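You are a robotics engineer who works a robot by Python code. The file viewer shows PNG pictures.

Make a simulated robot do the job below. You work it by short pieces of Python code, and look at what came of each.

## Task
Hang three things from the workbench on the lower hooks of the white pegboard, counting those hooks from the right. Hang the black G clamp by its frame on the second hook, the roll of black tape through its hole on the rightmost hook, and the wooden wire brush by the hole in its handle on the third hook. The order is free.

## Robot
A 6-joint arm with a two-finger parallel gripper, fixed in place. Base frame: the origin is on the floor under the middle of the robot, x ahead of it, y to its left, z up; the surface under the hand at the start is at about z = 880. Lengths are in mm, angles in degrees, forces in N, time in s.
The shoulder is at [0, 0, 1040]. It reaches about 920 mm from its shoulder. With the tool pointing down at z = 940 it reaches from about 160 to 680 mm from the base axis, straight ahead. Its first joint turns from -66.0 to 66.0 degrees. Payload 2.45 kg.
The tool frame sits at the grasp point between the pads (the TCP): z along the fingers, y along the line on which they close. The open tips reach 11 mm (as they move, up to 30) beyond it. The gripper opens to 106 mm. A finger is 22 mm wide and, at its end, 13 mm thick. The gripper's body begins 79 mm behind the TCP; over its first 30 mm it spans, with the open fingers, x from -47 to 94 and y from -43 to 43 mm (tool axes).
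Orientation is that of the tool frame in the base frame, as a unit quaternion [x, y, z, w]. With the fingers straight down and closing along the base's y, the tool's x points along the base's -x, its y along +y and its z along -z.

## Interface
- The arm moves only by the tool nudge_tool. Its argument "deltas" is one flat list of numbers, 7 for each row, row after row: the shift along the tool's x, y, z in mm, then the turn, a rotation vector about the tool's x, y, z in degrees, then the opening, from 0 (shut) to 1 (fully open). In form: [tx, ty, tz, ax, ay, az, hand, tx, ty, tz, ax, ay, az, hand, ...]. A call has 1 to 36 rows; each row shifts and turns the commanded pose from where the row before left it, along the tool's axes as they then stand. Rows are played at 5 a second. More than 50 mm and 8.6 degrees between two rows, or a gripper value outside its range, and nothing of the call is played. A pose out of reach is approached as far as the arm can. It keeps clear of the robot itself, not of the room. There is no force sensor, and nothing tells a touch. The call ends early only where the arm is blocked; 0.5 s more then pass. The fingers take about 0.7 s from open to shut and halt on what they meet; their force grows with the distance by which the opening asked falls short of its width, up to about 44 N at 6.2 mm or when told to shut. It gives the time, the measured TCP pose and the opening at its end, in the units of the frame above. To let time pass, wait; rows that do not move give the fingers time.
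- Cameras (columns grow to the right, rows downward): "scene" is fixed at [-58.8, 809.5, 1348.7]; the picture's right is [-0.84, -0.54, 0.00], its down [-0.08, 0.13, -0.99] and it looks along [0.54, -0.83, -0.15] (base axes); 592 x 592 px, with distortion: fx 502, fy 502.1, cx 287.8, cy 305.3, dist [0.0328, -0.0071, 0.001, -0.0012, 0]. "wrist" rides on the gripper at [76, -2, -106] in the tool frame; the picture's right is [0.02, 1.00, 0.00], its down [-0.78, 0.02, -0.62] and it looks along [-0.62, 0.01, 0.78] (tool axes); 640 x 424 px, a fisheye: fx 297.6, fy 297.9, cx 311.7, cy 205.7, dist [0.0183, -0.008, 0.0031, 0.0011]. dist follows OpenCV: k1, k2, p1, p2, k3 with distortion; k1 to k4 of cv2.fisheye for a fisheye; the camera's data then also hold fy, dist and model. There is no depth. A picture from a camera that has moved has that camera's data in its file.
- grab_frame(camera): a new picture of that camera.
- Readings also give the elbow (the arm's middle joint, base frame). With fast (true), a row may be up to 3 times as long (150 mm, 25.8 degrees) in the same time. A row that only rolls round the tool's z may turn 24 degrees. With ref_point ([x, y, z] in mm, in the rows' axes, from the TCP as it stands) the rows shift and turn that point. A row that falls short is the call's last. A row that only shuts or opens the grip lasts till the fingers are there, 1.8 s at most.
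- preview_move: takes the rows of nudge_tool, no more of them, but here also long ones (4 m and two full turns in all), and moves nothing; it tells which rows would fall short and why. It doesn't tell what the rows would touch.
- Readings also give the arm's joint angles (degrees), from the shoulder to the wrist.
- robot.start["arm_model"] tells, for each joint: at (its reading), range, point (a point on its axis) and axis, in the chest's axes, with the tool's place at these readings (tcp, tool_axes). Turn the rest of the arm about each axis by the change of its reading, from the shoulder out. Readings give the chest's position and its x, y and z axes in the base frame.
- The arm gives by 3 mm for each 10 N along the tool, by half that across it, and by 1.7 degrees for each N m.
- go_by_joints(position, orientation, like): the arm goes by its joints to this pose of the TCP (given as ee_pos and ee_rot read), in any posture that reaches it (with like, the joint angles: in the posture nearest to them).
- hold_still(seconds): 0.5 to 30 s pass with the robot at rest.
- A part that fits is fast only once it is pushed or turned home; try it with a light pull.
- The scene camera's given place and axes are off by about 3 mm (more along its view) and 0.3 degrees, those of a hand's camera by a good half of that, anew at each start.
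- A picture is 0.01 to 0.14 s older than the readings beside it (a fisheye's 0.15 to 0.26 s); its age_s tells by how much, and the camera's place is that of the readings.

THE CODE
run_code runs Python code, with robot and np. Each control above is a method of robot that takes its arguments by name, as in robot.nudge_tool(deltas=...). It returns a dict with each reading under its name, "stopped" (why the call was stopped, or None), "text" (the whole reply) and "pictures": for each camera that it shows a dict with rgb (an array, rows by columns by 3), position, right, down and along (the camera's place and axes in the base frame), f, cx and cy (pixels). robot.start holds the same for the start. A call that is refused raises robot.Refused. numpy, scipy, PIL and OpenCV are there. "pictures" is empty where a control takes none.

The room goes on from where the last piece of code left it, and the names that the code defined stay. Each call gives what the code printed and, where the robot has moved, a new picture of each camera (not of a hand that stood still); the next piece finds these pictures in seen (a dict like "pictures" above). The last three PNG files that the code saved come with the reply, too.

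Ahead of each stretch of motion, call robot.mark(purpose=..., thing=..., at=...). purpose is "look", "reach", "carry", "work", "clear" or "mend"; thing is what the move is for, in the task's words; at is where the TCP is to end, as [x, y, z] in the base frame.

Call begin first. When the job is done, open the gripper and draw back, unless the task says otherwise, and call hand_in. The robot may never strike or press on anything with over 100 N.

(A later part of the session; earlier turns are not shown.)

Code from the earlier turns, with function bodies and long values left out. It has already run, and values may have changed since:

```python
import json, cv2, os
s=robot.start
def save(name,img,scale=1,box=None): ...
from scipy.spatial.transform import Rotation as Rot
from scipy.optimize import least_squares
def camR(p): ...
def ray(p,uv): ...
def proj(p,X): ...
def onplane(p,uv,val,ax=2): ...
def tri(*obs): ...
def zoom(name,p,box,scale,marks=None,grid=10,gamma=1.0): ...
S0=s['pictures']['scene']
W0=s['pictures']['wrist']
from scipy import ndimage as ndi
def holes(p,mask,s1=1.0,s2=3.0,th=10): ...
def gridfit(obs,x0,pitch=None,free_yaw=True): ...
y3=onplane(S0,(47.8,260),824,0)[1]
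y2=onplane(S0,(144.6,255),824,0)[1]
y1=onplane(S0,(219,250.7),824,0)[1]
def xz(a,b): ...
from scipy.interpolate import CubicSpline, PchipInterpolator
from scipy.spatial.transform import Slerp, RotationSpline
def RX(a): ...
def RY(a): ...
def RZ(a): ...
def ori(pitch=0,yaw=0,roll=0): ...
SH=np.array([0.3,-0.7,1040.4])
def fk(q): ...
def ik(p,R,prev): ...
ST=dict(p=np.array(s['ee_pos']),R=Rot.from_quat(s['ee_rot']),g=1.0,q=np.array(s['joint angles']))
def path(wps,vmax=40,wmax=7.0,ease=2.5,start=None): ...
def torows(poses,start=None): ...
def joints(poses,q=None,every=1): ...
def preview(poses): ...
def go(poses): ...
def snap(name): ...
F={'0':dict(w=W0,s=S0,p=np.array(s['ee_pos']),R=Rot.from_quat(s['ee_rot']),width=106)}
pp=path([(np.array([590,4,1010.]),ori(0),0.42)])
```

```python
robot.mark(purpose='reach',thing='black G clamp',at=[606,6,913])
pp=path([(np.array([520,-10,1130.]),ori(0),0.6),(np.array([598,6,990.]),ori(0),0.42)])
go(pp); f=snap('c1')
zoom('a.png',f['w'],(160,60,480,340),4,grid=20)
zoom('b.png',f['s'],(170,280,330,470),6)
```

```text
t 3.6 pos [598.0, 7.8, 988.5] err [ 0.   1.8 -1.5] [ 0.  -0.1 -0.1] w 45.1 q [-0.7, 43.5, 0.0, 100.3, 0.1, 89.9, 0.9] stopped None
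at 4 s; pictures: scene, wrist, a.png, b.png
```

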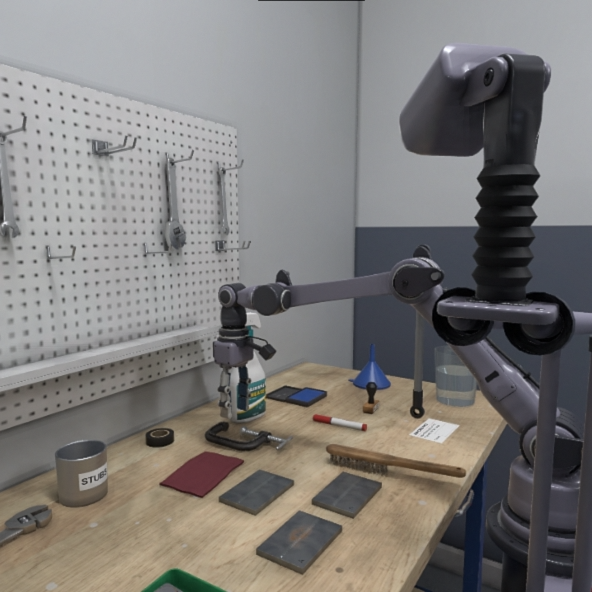

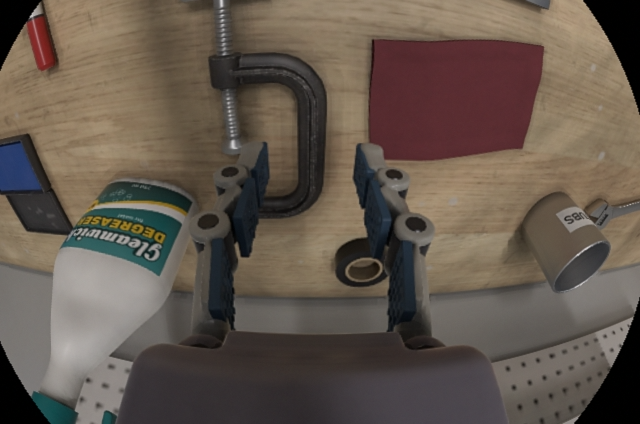

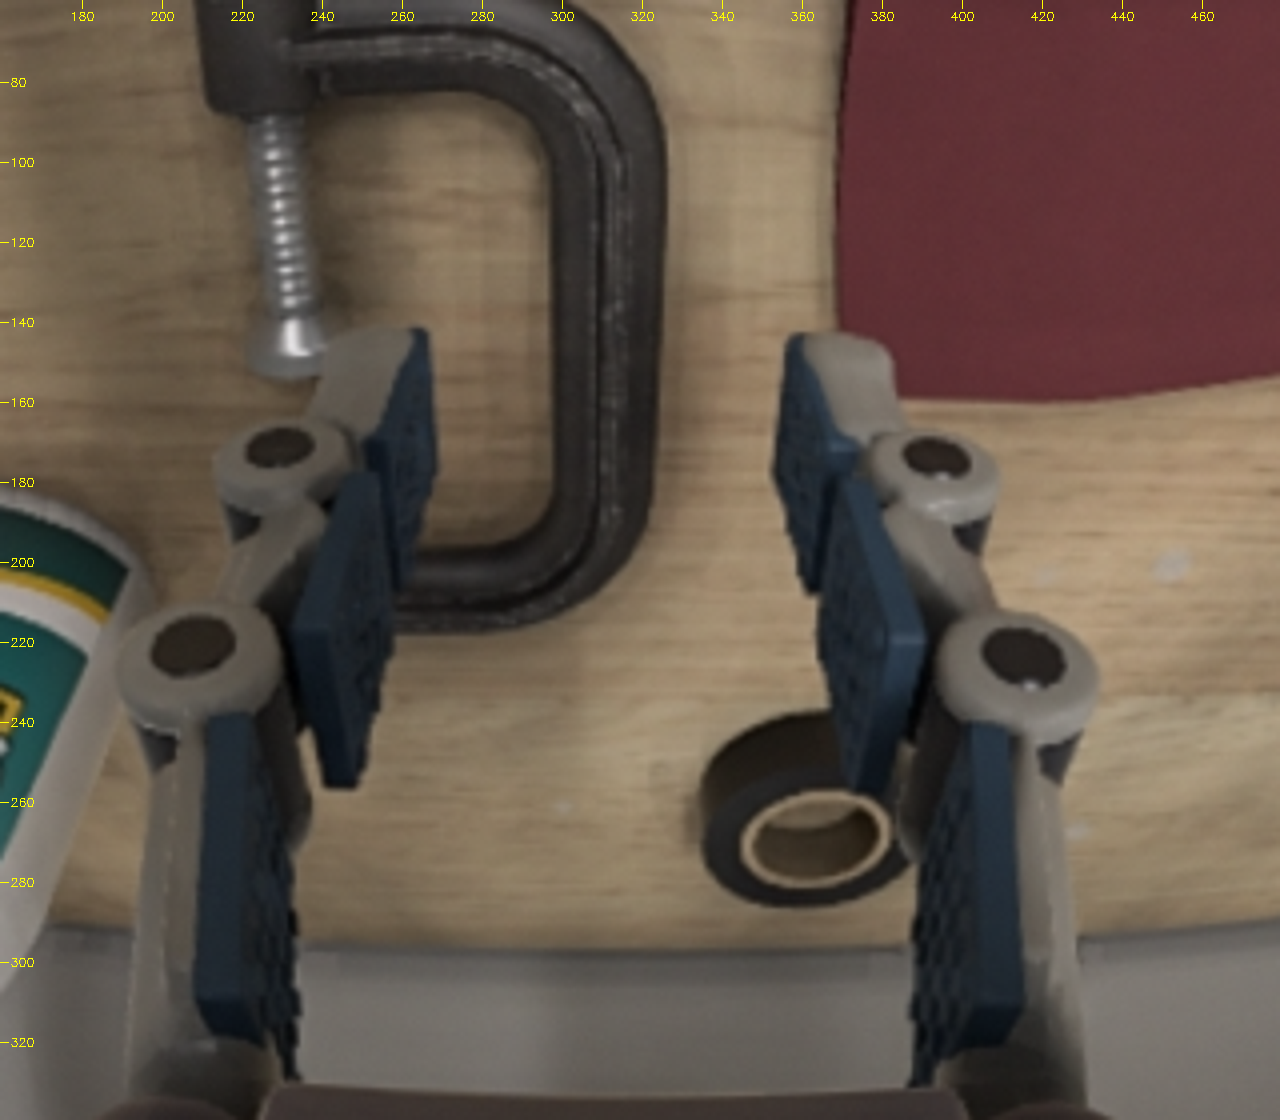

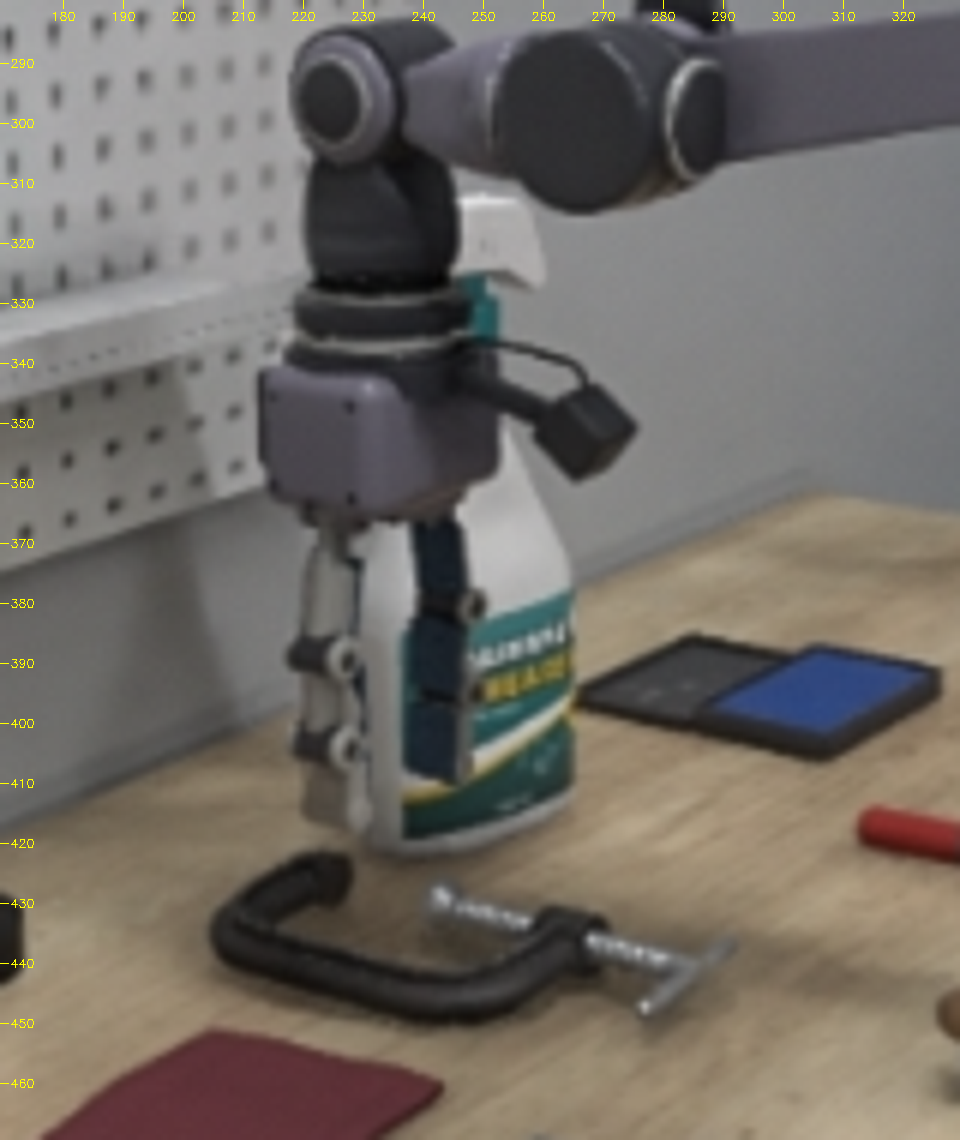

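```python
w=F['c1']['w']; f=F['c1']
def toolcam(f):
    w=dict(f['w']); Ri=f['R'].inv()
    w['position']=Ri.apply(w['position']-f['p'])
    for k in('right','down','along'): w[k]=Ri.apply(w[k])
    return w
tc=toolcam(f); print(tc['position'])
print('tips',onplane(tc,[(266,141.5),(357,143)],11,0))
print('cloth',tri((w,(373,39.5)),(W0,(371.7,170.5))),tri((w,(369.5,158)),(W0,(370.3,203))))
print('tape',tri((w,(363.3,269)),(W0,(366,241.6))),tri((w,(363.3,269)),(S0,(159.3,433))))
print('spine',onplane(w,[(297,110),(325.5,110),(297.5,180),(322.5,180)],890))
print('inner top',onplane(w,[(270,195.5),(292,192),(270,217.5)],890))
print('swivel',tri((w,(232.5,147)),(S0,(243,429.5))))
print('tape in',onplane(w,[(346.5,271),(380,267),(365,258),(362,280)],899), 'out',onplane(w,[(337.5,272),(361,286)],899))
print('tips scene',onplane(f['s'],[(225,418)],7.8+29,1),onplane(f['s'],[(241.5,409)],7.8-23,1))
zoom('a.png',w,(325,228,395,295),14)
```

```text
[  75.    -1.8 -106.3]
tips [[ 11.  -22.5  24.5]
 [ 11.   22.   24.6]]
cloth (array([547. ,  52.1, 866.3]), [array([-0.3,  0. ]), array([0.1, 0. ])]) (array([655.1,  63.8, 855.9]), [array([ 1.3, -0. ]), array([-0.4,  0. ])])
tape (array([744.6,  59.2, 912.5]), [array([-1.4, -0.1]), array([0.5, 0. ])]) (array([762. ,  64.9, 899. ]), [array([0.1, 0.4]), array([0.1, 0.2])])
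spine [[597.8  -2.6 890. ]
 [597.4  17.9 890. ]
 [658.5  -2.6 890. ]
 [658.2  18.  890. ]]
inner top [[674.7 -26.5 890. ]
 [670.8  -7.4 890. ]
 [699.7 -28.2 890. ]]
swivel (array([621. , -52. , 898.6]), [array([-1.7, -2.8]), array([-1. , -0.3])])
tape in [[764.3  47.3 899. ]
 [758.4  82.1 899. ]
 [743.9  63.9 899. ]
 [780.2  66.  899. ]] out [[765.9  38.  899. ]
 [791.4  66.5 899. ]]
tips scene [[595.4  36.8 959.6]] [[592.5 -15.2 963.5]]
at 4 s; pictures: a.png
```

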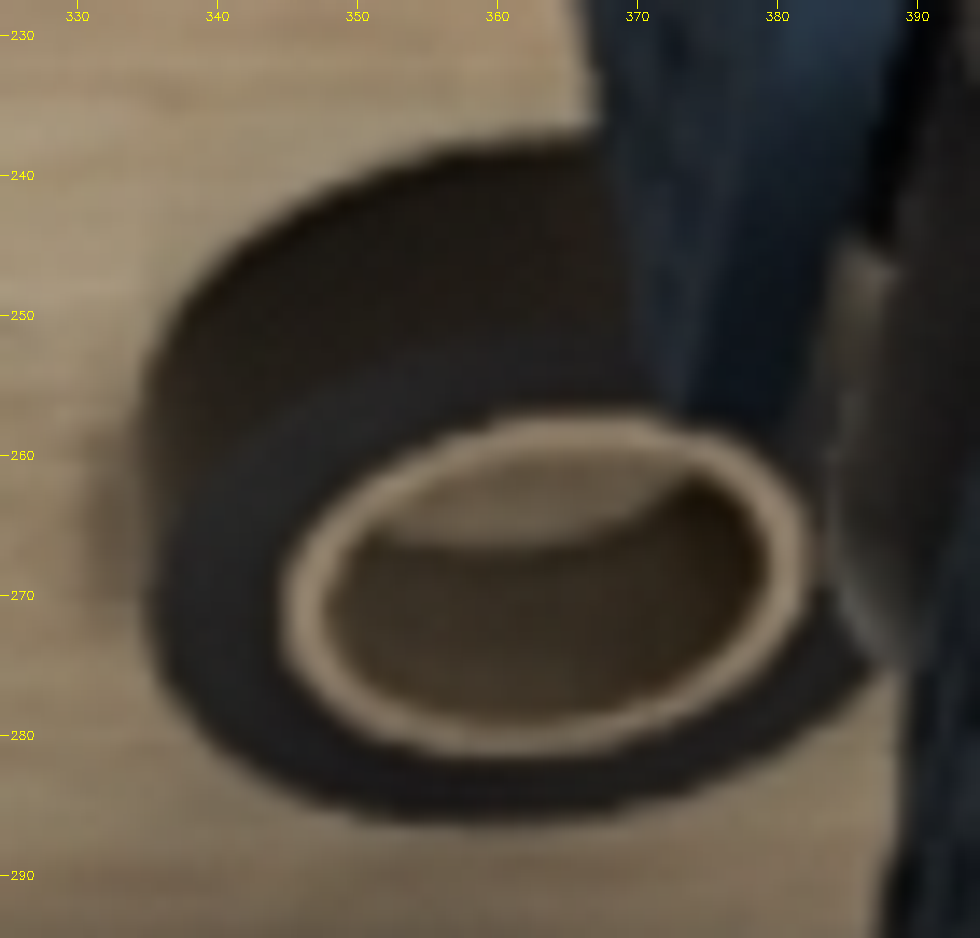

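```python
print(onplane(S0,[(232,442.5),(232,438.3),(232,447)],7.7,1))
pp=path([(np.array([612,6,935.]),ori(0),0.42),(np.array([613,6,913.]),ori(0),0.42)],vmax=25,ease=2)
go(pp+[(pp[-1][0],pp[-1][1],0.0)]); f=snap('c2')
zoom('a.png',f['s'],(170,340,330,470),6)
```

```text
[[601.5   7.7 893.6]
 [601.4   7.7 903.2]
 [601.7   7.7 883.4]]
t 5.8 pos [612.6, 5.9, 912.3] err [-0.4 -0.1 -0.7] [ 0.1 -0.1  0. ] w 21.2 q [-0.5, 50.6, 0.0, 110.2, 0.2, 89.9, 0.6] stopped None
at 6 s; pictures: scene, wrist, a.png
```

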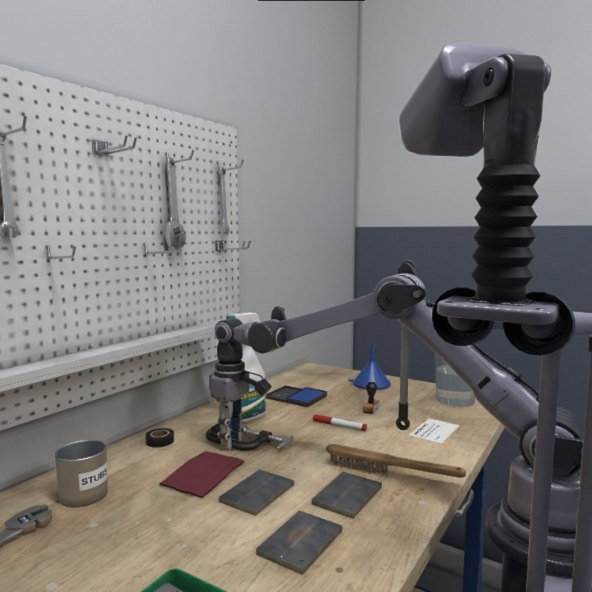

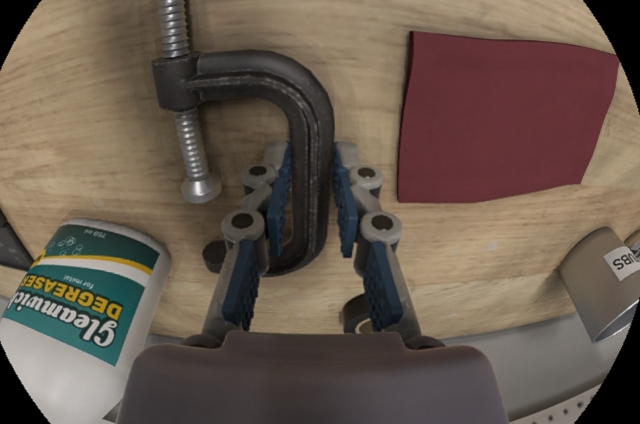

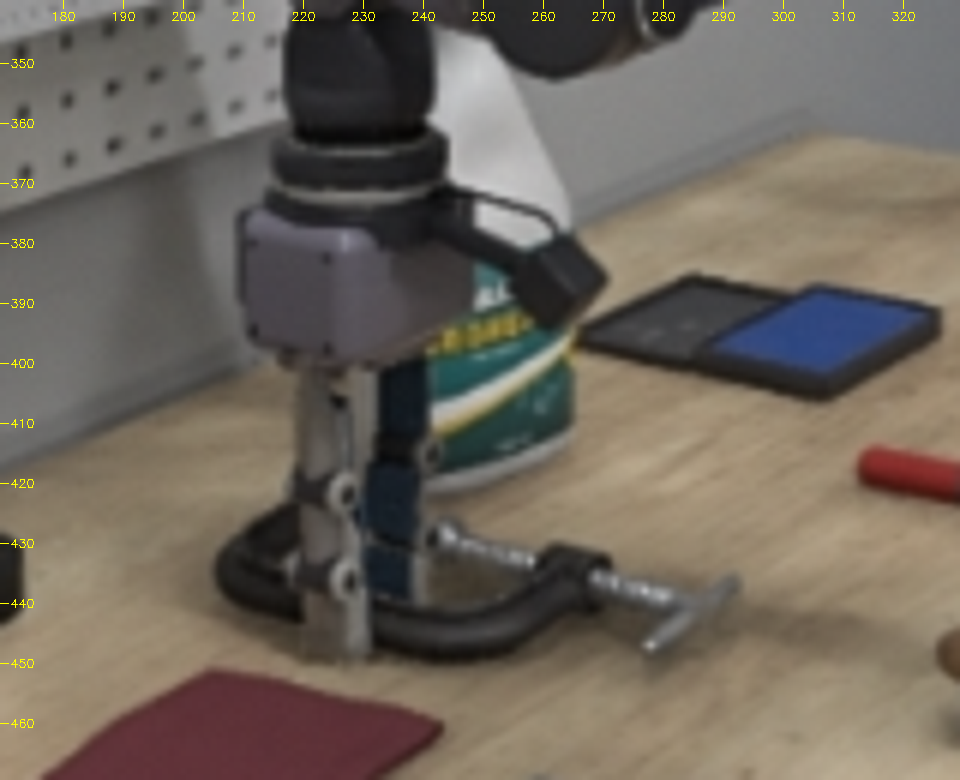

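```python
robot.mark(purpose='carry',thing='black G clamp',at=[765,57,1242])
pp=path([(np.array([608,10,975.]),ori(3,0.5),0),(np.array([595,30,1130.]),ori(42,2.9),0),(np.array([650,48.5,1275.]),ori(85,4.3),0)],vmax=32,wmax=6)
print(len(pp)); print(joints(pp)[::2])
go(pp); f=snap('c3')
zoom('a.png',f['w'],(0,0,640,424),2,grid=40)
zoom('b.png',f['s'],(100,180,330,370),5)
```

```text
19
[[ -0.7  50.1   0.  109.4  -0.   89.7   0.6]
 [ -1.   44.6   0.  104.1  -0.   87.4   0.5]
 [ -1.4  33.6   0.  102.4   0.1  77.2   0.3]
 [ -2.   23.5   0.  101.3   0.1  66.    0.2]
 [ -2.6  15.2   0.  100.3   0.   54.7   0.2]
 [ -3.2   8.9   0.   99.3  -0.1  43.4   0.2]
 [ -3.6   5.3   0.   98.9  -0.2  32.1   0.4]
 [ -4.    4.7   0.   99.3  -0.5  20.8   0.6]
 [ -4.3   6.6   0.  100.4  -0.6   9.5   0.7]
 [ -4.3   8.    0.  100.9  -0.5   5.    0.5]]
t 10.2 pos [650.0, 49.3, 1275.1] err [0.  0.8 0.1] [ 0.1  0.  -0. ] w 21.2 q [-4.3, 8.1, 0.0, 100.7, 0.6, 5.1, -0.5] stopped None
at 10 s; pictures: scene, wrist, a.png, b.png
```

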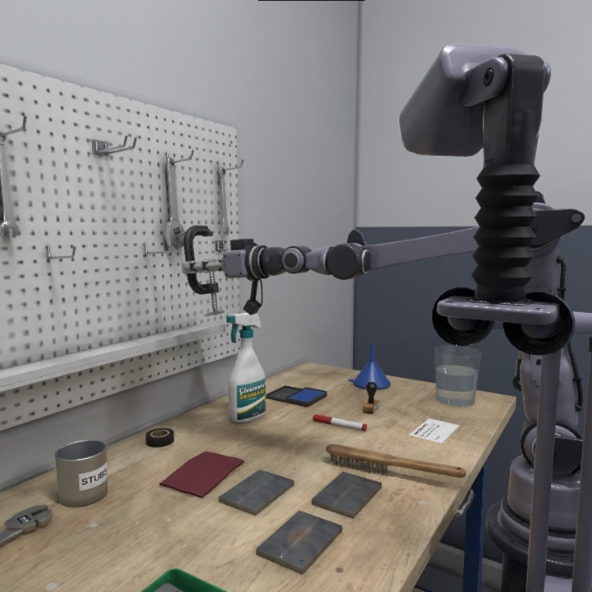

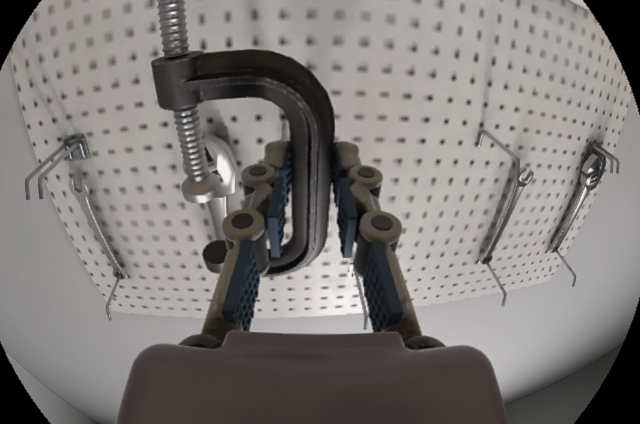

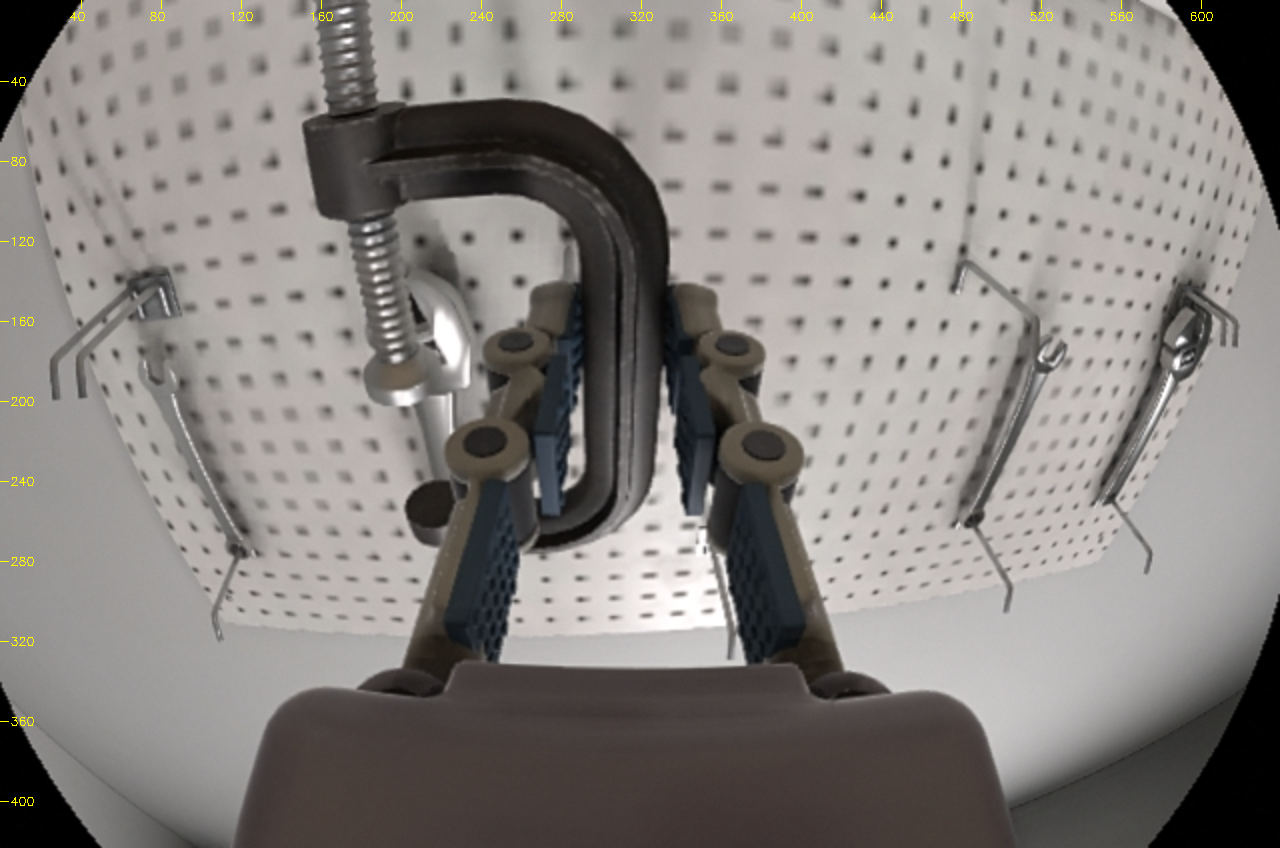

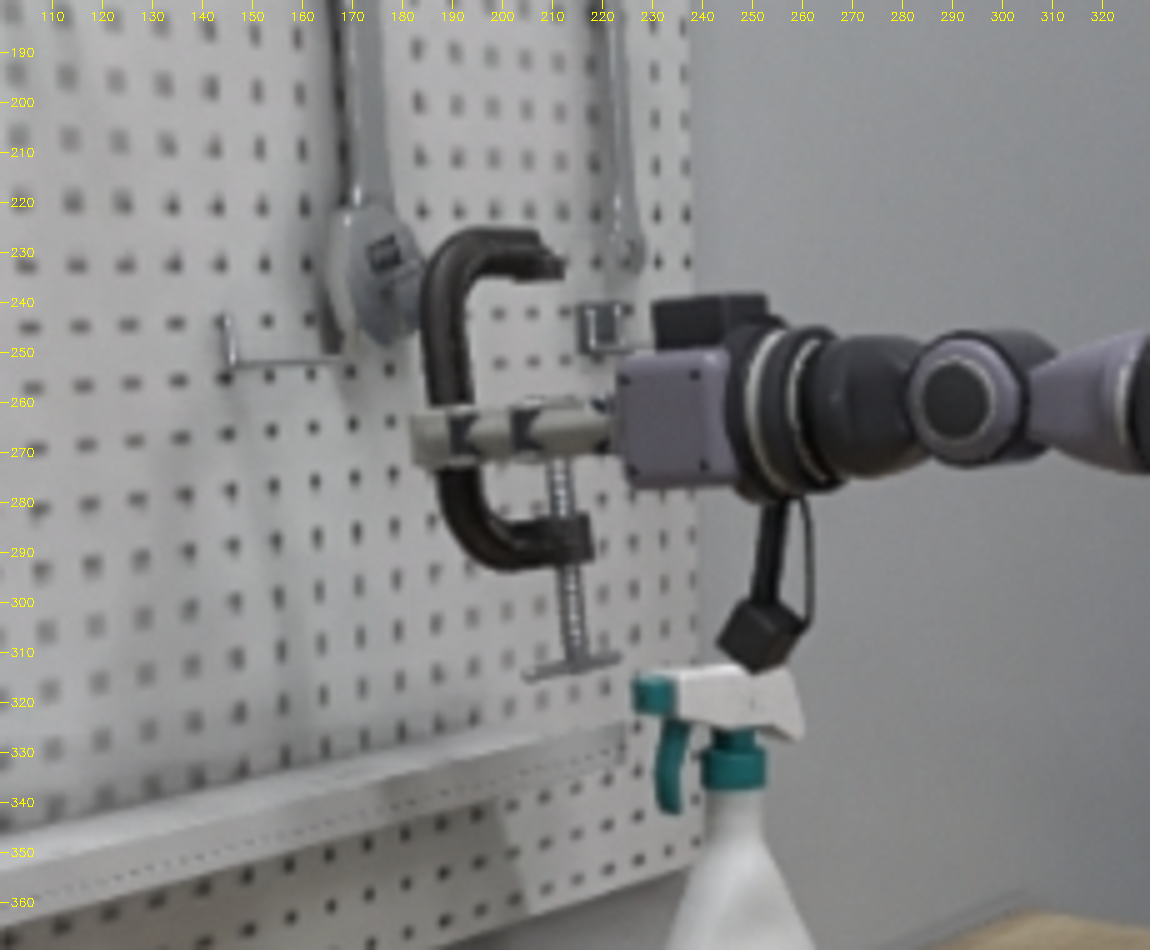

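```python
w=F['c3']['w']
m=np.zeros((424,640),np.uint8); cv2.fillPoly(m,[np.array([(20,70),(60,0),(570,0),(625,90),(550,275),(400,300),(230,312),(112,305)])],1)
cv2.fillPoly(m,[np.array([(145,0),(200,0),(200,45),(300,45),(345,130),(390,200),(420,330),(200,330),(190,220),(150,110)])],0)
h3=holes(w,m>0,1.2,3.5,th=6); print(len(h3))
np.set_printoptions(precision=3)
print(gridfit([(w,h3)],[825,-296.5,1314,25.4,0],pitch=25.4))
np.set_printoptions(precision=1)
zoom('a.png',w,(15,120,105,210),10)
zoom('b.png',w,(465,115,535,185),12)
print(proj(w,[[820,32,1297],[749,32,1302],[742,32,1319]]))
zoom('c.png',w,(260,110,320,170),12)
```

```text
444
(array([ 828.47 , -292.826, 1317.609,   25.465,   -0.004]), np.float64(0.4604270195615072))
[[279.4 123.5]
 [277.7 157.4]
 [278.3 181.1]]
at 10 s; pictures: a.png, b.png, c.png
```

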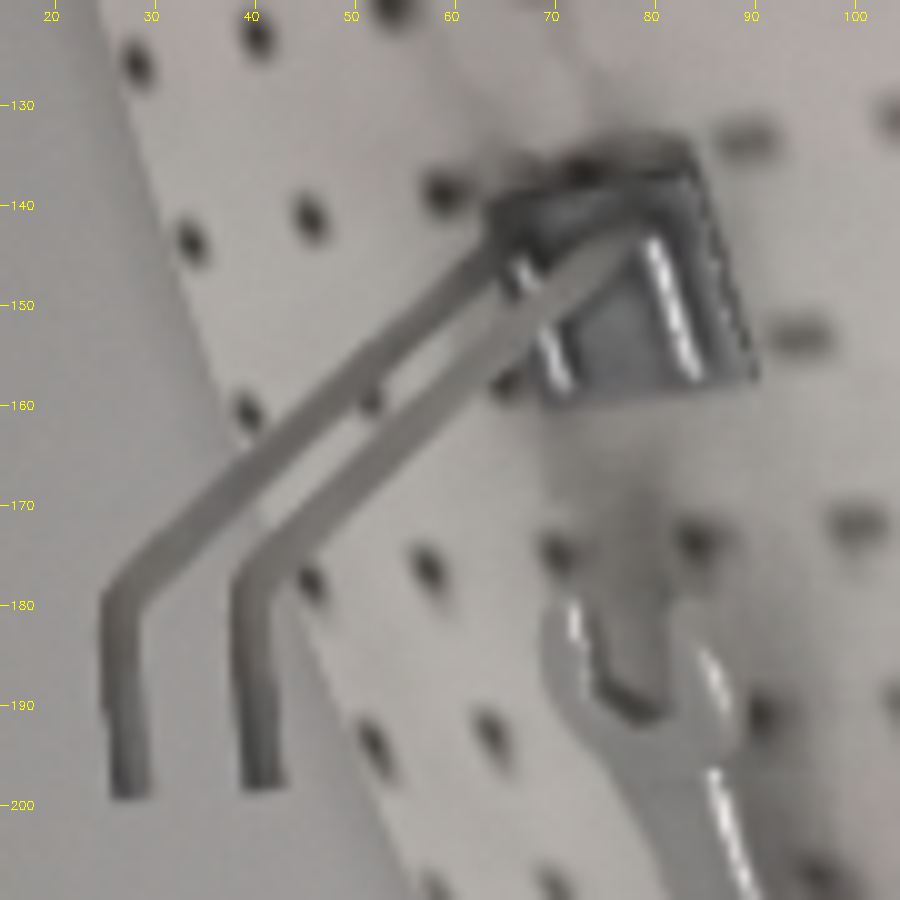

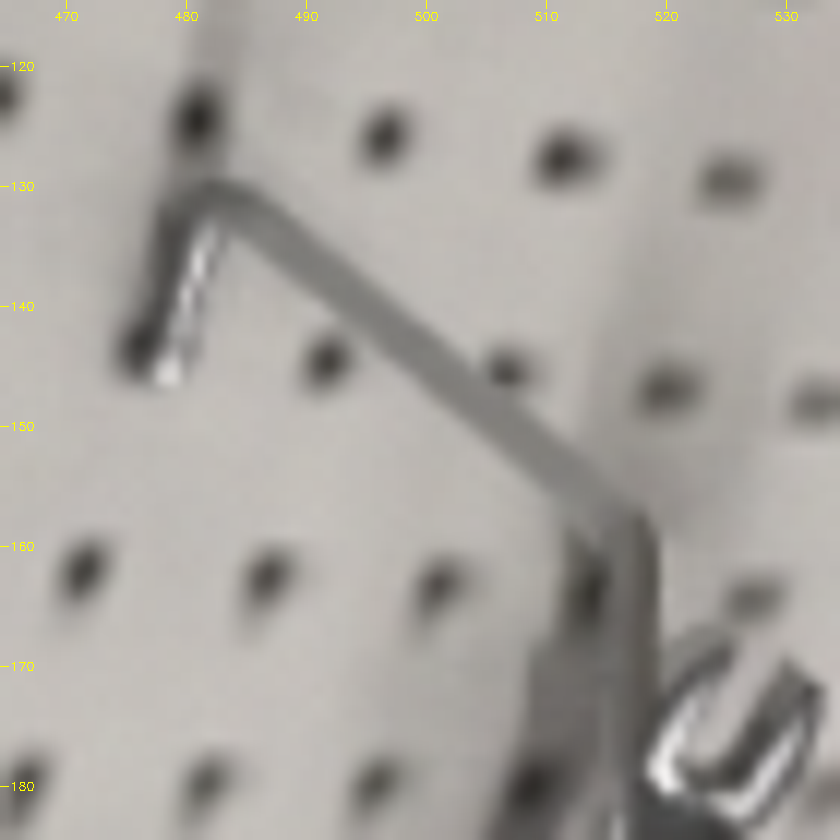

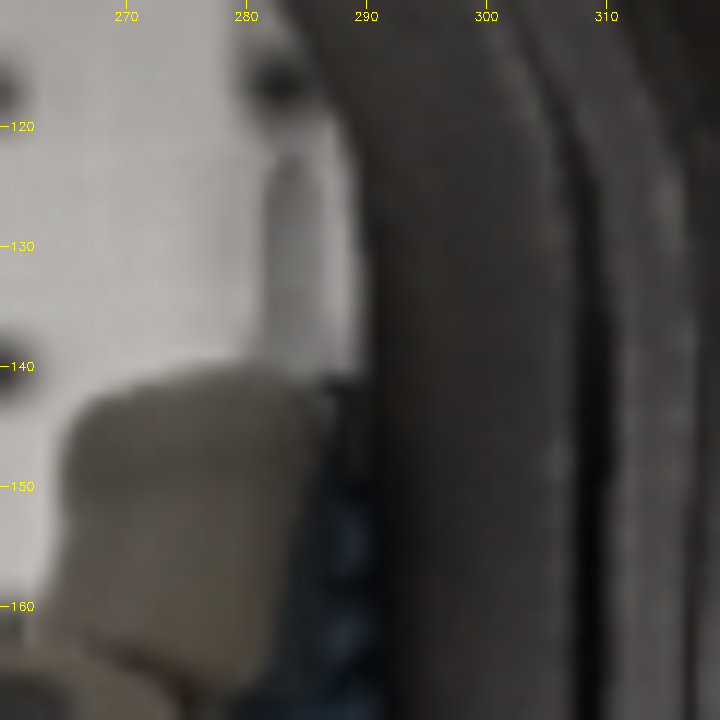

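```python
f=F['c3']
print('inner edge', onplane(f['s'],[(199,234.6),(199,225.3)],26,1))
pp=path([(np.array([735,56,1271.]),ori(86,4.3),0),(np.array([754,57.5,1265.]),ori(86.5,4.3),0),(np.array([757,57.7,1243.]),ori(87,4.3),0)],vmax=18,ease=2)
print(len(pp)); go(pp); f=snap('c4')
zoom('a.png',f['w'],(160,120,400,340),5,grid=20)
zoom('b.png',f['s'],(120,215,230,345),8)
```

```text
inner edge [[ 665.    26.  1338.2]
 [ 664.3   26.  1357.2]]
10
t 12.6 pos [756.0, 58.3, 1242.0] err [-1.   0.6 -1. ] [-0.1  0.2  0.1] w 21.2 q [-4.4, 28.9, 0.0, 101.7, -0.5, 3.1, 0.5] stopped None
at 13 s; pictures: scene, wrist, a.png, b.png
```

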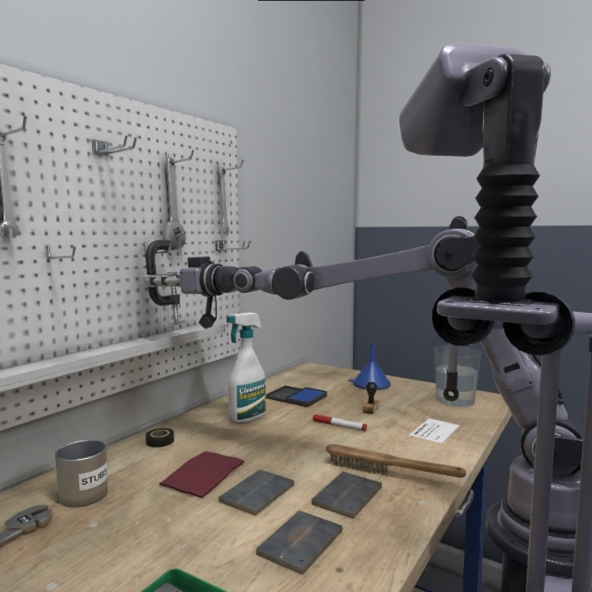

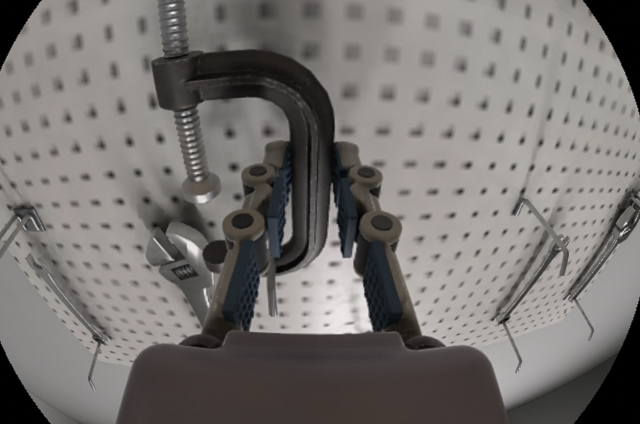

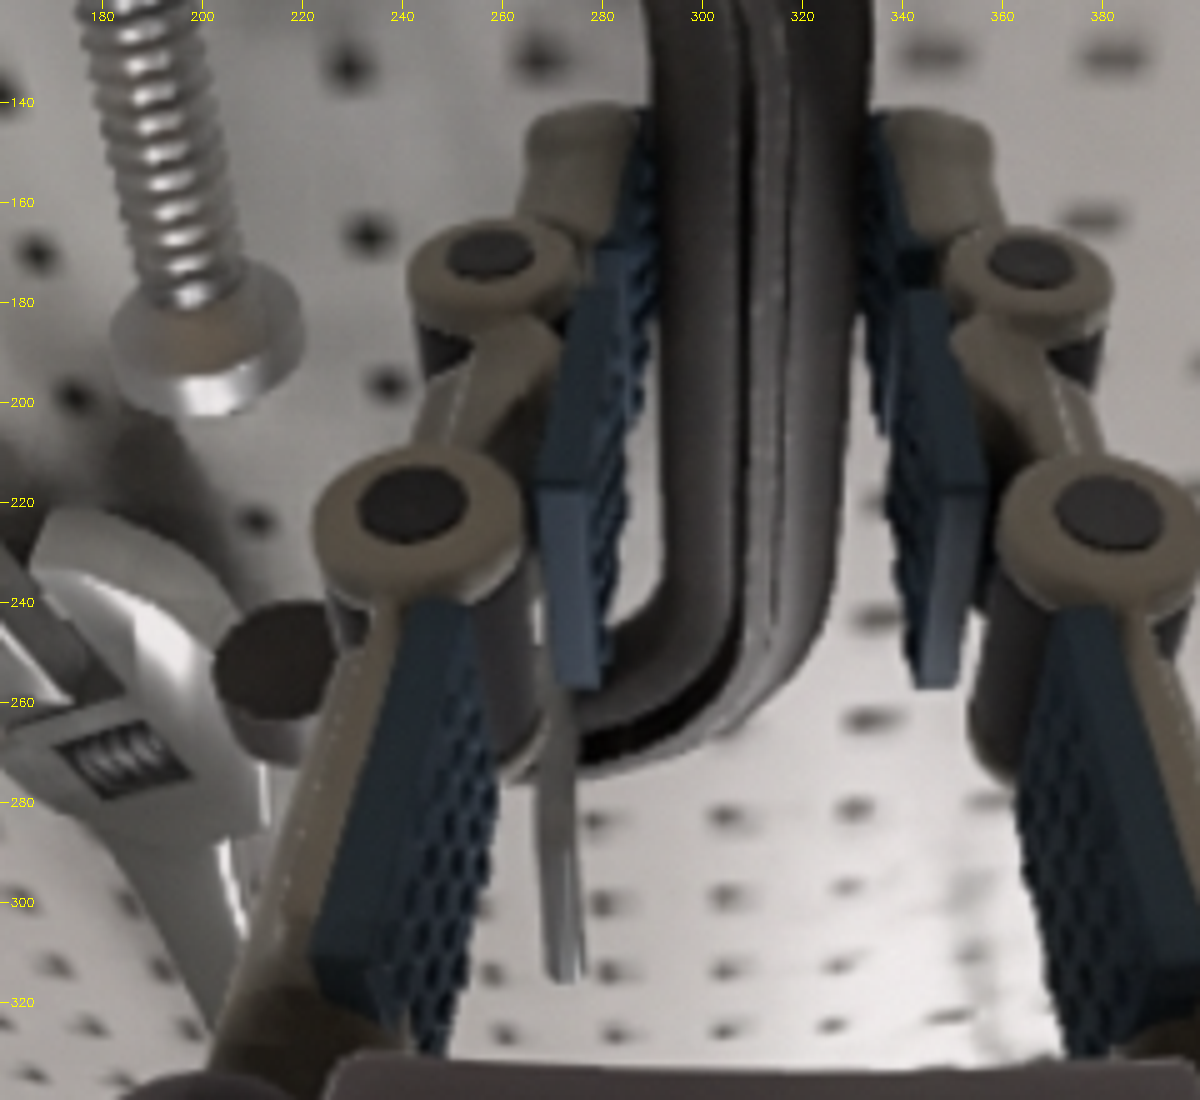

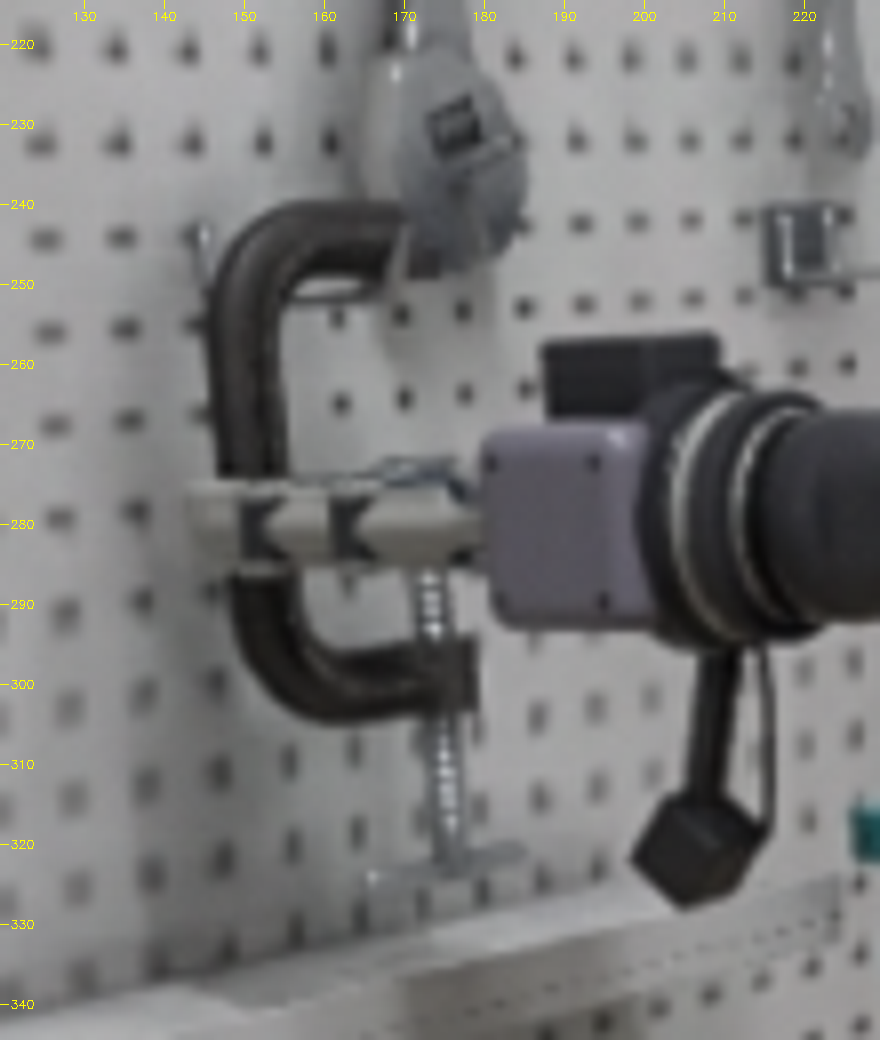

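```python
R=ST['R']; p=np.array([757,57.7,1239.])
go([(p,R,0)])
robot.mark(purpose='clear',thing='black G clamp',at=[660,51,1236])
a=[(p,R,0.3),(p,R,0.42)]
pp=a+path([(np.array([660,50.5,1236.]),ori(84,4.3),0.45)],vmax=28,ease=2,start=a[-1])
go(pp); f=snap('c5')
zoom('a.png',f['w'],(0,0,640,424),2,grid=40)
zoom('b.png',f['s'],(120,215,230,345),8)
```

```text
t 13.0 pos [757.3, 58.7, 1240.9] err [0.3 1.  1.9] [-0.4 -0.3  0.1] w 21.2 q [-4.4, 29.1, 0.0, 102.2, -0.8, 2.6, 0.5] stopped None
t 15.6 pos [659.3, 51.0, 1235.9] err [-0.7  0.5 -0.1] [0.1 0.1 0.1] w 46.7 q [-4.5, 11.3, 0.0, 107.4, -0.9, 6.0, 1.0] stopped None
at 16 s; pictures: scene, wrist, a.png, b.png
```

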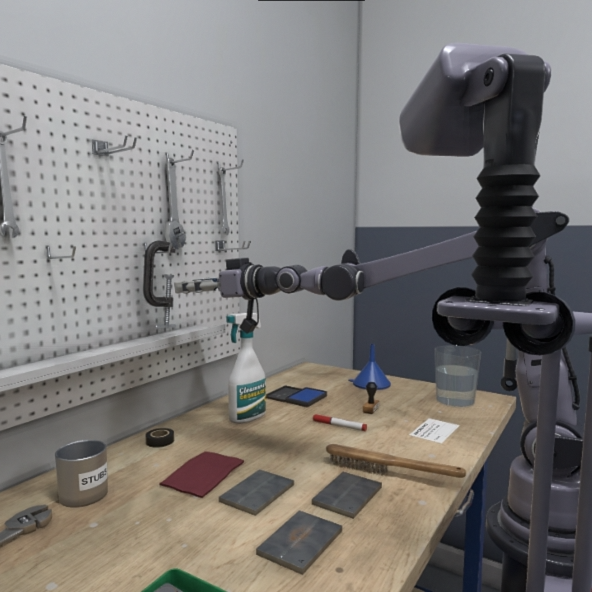

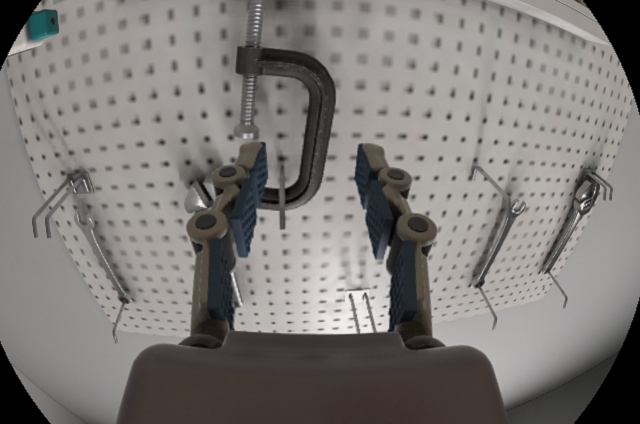

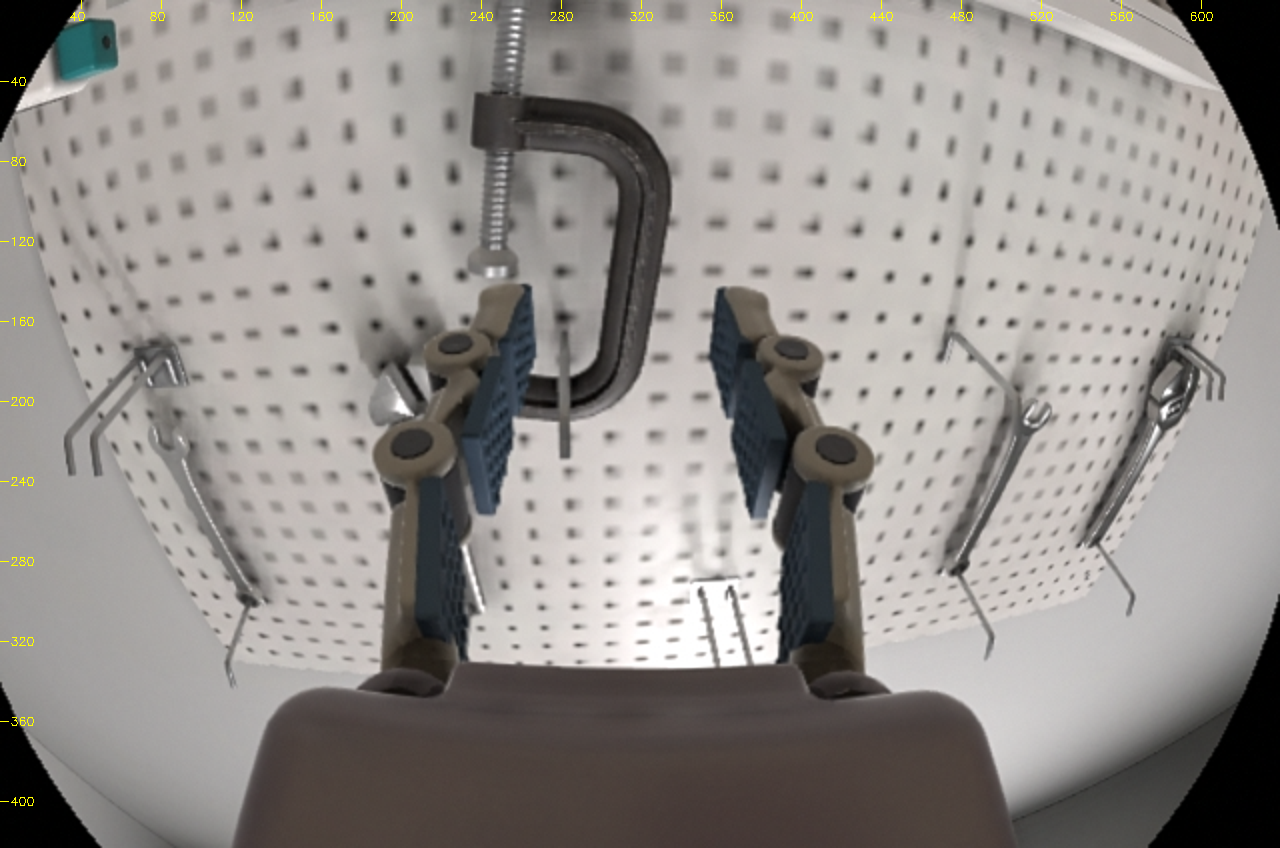

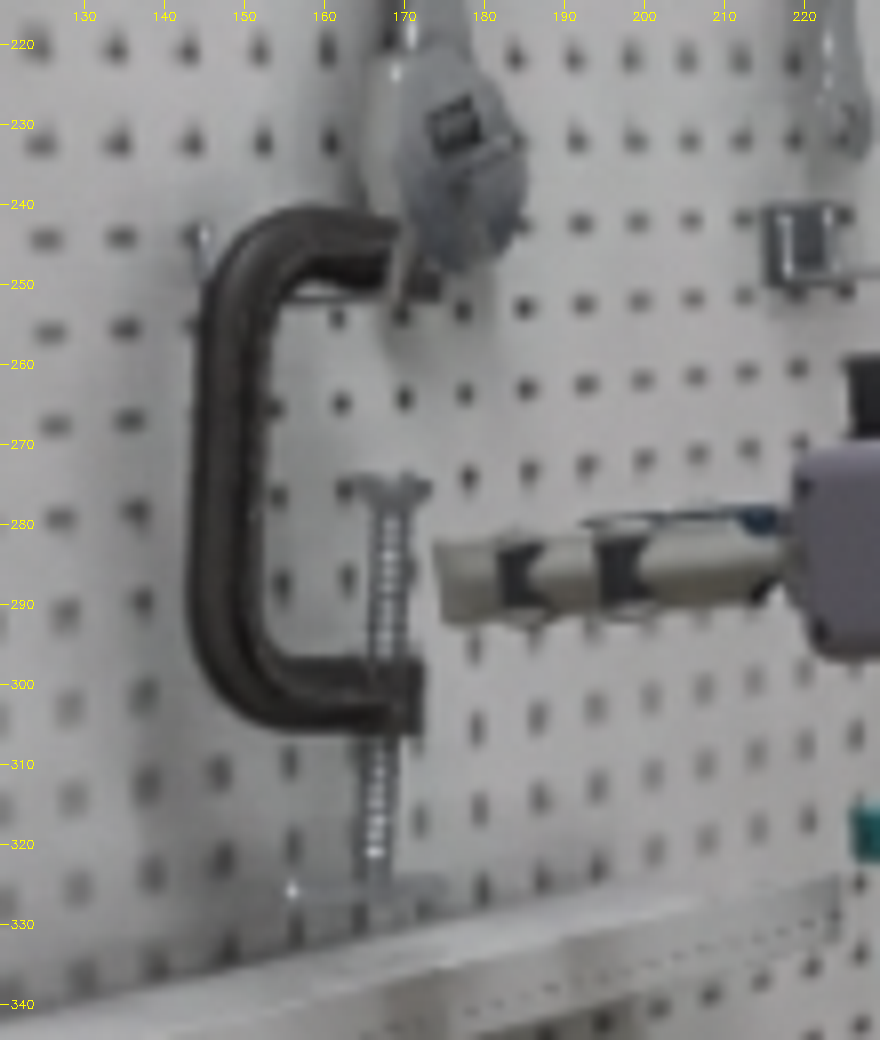

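```python
np.set_printoptions(precision=2)
for k,f in F.items():
    tc=toolcam(f); print(k,tc['position'],Rot.from_matrix(camR(tc)).as_rotvec(degrees=True), f['w'].get('age_s'))
def boardholes(p,B,th=7,tol=2.5):
    g=cv2.cvtColor(p['rgb'],cv2.COLOR_RGB2GRAY)
    fish=p['model']=='fisheye'
    h=holes(p,np.ones(g.shape,bool),1.2 if fish else 1.0,3.5 if fish else 3.0,th=th)
    X=onplane(p,h,B[0],0); ij=np.round((X[:,1:]-B[1:3])/25.4)
    G=np.c_[np.full(len(h),B[0]),B[1:3]+ij*25.4]
    bg=ndi.median_filter(g,15)[h[:,1].astype(int),h[:,0].astype(int)]
    ok=(ij[:,0]>=0)&(ij[:,0]<36)&(ij[:,1]>=-12)&(ij[:,1]<=12)&(np.linalg.norm(X-G,axis=1)<7)&(np.linalg.norm(proj(p,G)-h,axis=1)<tol)&(bg>105)&(ray(p,h)[:,0]>0)
    return h[ok],ij[ok]
def adj(p,d):
    q=dict(p); R=camR(p); q['position']=p['position']+R@d[:3]; R2=R@Rot.from_rotvec(d[3:6],degrees=True).as_matrix()
    q['right'],q['down'],q['along']=R2.T; return q
def bundle(keys,B0,he0=np.zeros(6),sc0=np.zeros(6),Bs=None,tol=3):
    obs=[boardholes(adj(F[k]['w'],he0),B0,tol=tol) for k in keys]; so=boardholes(adj(S0,sc0),B0 if Bs is None else Bs,tol=1.5)
    def G(B,ij): return B[:3]+RZ(B[3]).apply(np.c_[np.zeros(len(ij)),ij*25.4])
    def fun(x):
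        B=x[:4]; he=x[4:10]; sc=x[10:16]; r=[]
        for i,(k,(h,ij)) in enumerate(zip(keys,obs)):
            d=x[16+6*i:22+6*i]; e=(proj(adj(adj(F[k]['w'],he),d),G(B,ij))-h).ravel()/0.5
            r+= [np.sign(e)*np.sqrt(2*np.log1p(e*e/2)*1.5), d/np.array([.5,.5,.5,.1,.1,.1])]
        e=(proj(adj(S0,sc),G(B,so[1]))-so[0]).ravel()/0.4
        r+=[np.sign(e)*np.sqrt(2*np.log1p(e*e/2)*1.5),he/np.array([1.7,1.7,2.2,.18,.18,.18]),sc/np.array([3,3,5,.3,.3,.3]),[B[3]/0.05]]
        return np.concatenate(r)
    r=least_squares(fun,np.r_[B0[:3],0,he0,sc0,np.zeros(6*len(keys))])
    x=r.x; sd=np.sqrt(np.diag(np.linalg.inv(r.jac.T@r.jac)))
    print('n',[len(o[0]) for o in obs],len(so[0]),'med',np.median(np.abs(r.fun)))
    print('B',x[:4],sd[:4],'\nhe',x[4:10],sd[4:10],'\nsc',x[10:16]); print(x[16:].reshape(-1,6))
    for i,k in enumerate(keys): F[k]['wc']=adj(adj(F[k]['w'],x[4:10]),x[16+6*i:22+6*i])
    return x[:4],x[4:10],x[10:16]
B,HE,SC=bundle(['0','c3','c4','c5'],np.array([828,-293,1316.]),Bs=np.array([824,-298.6,1317.]),tol=4)
B,HE,SC=bundle(['0','c3','c4','c5'],B[:3],HE,SC,tol=2)
np.set_printoptions(precision=1)
zoom('a.png',F['c5']['w'],(25,160,115,250),10)
zoom('b.png',F['c4']['w'],(505,190,585,285),10)
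zoom('c.png',F['c5']['w'],(462,155,532,230),12)
```

```text
0 [  76.9   -0.1 -105.9] [-30.22 -29.58  85.17] 0.208
c1 [  74.98   -1.75 -106.25] [-30.33 -29.55  85.24] 0.209
c2 [  77.99   -0.39 -106.16] [-30.3  -29.71  85.24] 0.213
c3 [  76.28   -1.01 -106.11] [-30.22 -29.52  85.12] 0.183
c4 [  76.53   -1.4  -105.37] [-30.44 -29.8   85.18] 0.195
c5 [  76.54    0.44 -106.68] [-30.4  -29.72  85.09] 0.192
n [156, 500, 347, 562] 555 med 0.5582877575825631
B [ 824.84 -294.16 1317.61   -0.  ] [0.78 1.61 0.54 0.04] 
he [-0.3   1.7  -4.18 -0.12 -0.    0.13] [1.57 0.5  0.76 0.05 0.06 0.05] 
sc [-0.91 -0.35 -2.99 -0.02 -0.09  0.03]
[[ 0.28  0.21 -0.03  0.03  0.03 -0.06]
 [ 0.13 -0.47 -0.4  -0.08 -0.05  0.1 ]
 [-0.34  1.15  0.21  0.01  0.04 -0.04]
 [-0.09 -0.74  0.01  0.01 -0.02  0.05]]
n [192, 500, 331, 540] 557 med 0.5595360319432973
B [ 825.25 -294.29 1317.89    0.02] [0.74 1.61 0.53 0.04] 
he [-0.24  1.66 -3.88 -0.14 -0.02  0.14] [1.57 0.49 0.72 0.05 0.06 0.05] 
sc [-0.8  -0.66 -2.62 -0.02 -0.11  0.03]
[[ 0.61  0.18 -0.01 -0.02  0.01 -0.07]
 [-0.1  -0.42 -0.37 -0.07 -0.03  0.1 ]
 [-0.36  1.02  0.12  0.01  0.03 -0.02]
 [-0.17 -0.64  0.06  0.03 -0.01  0.05]]
at 16 s; pictures: a.png, b.png, c.png
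```

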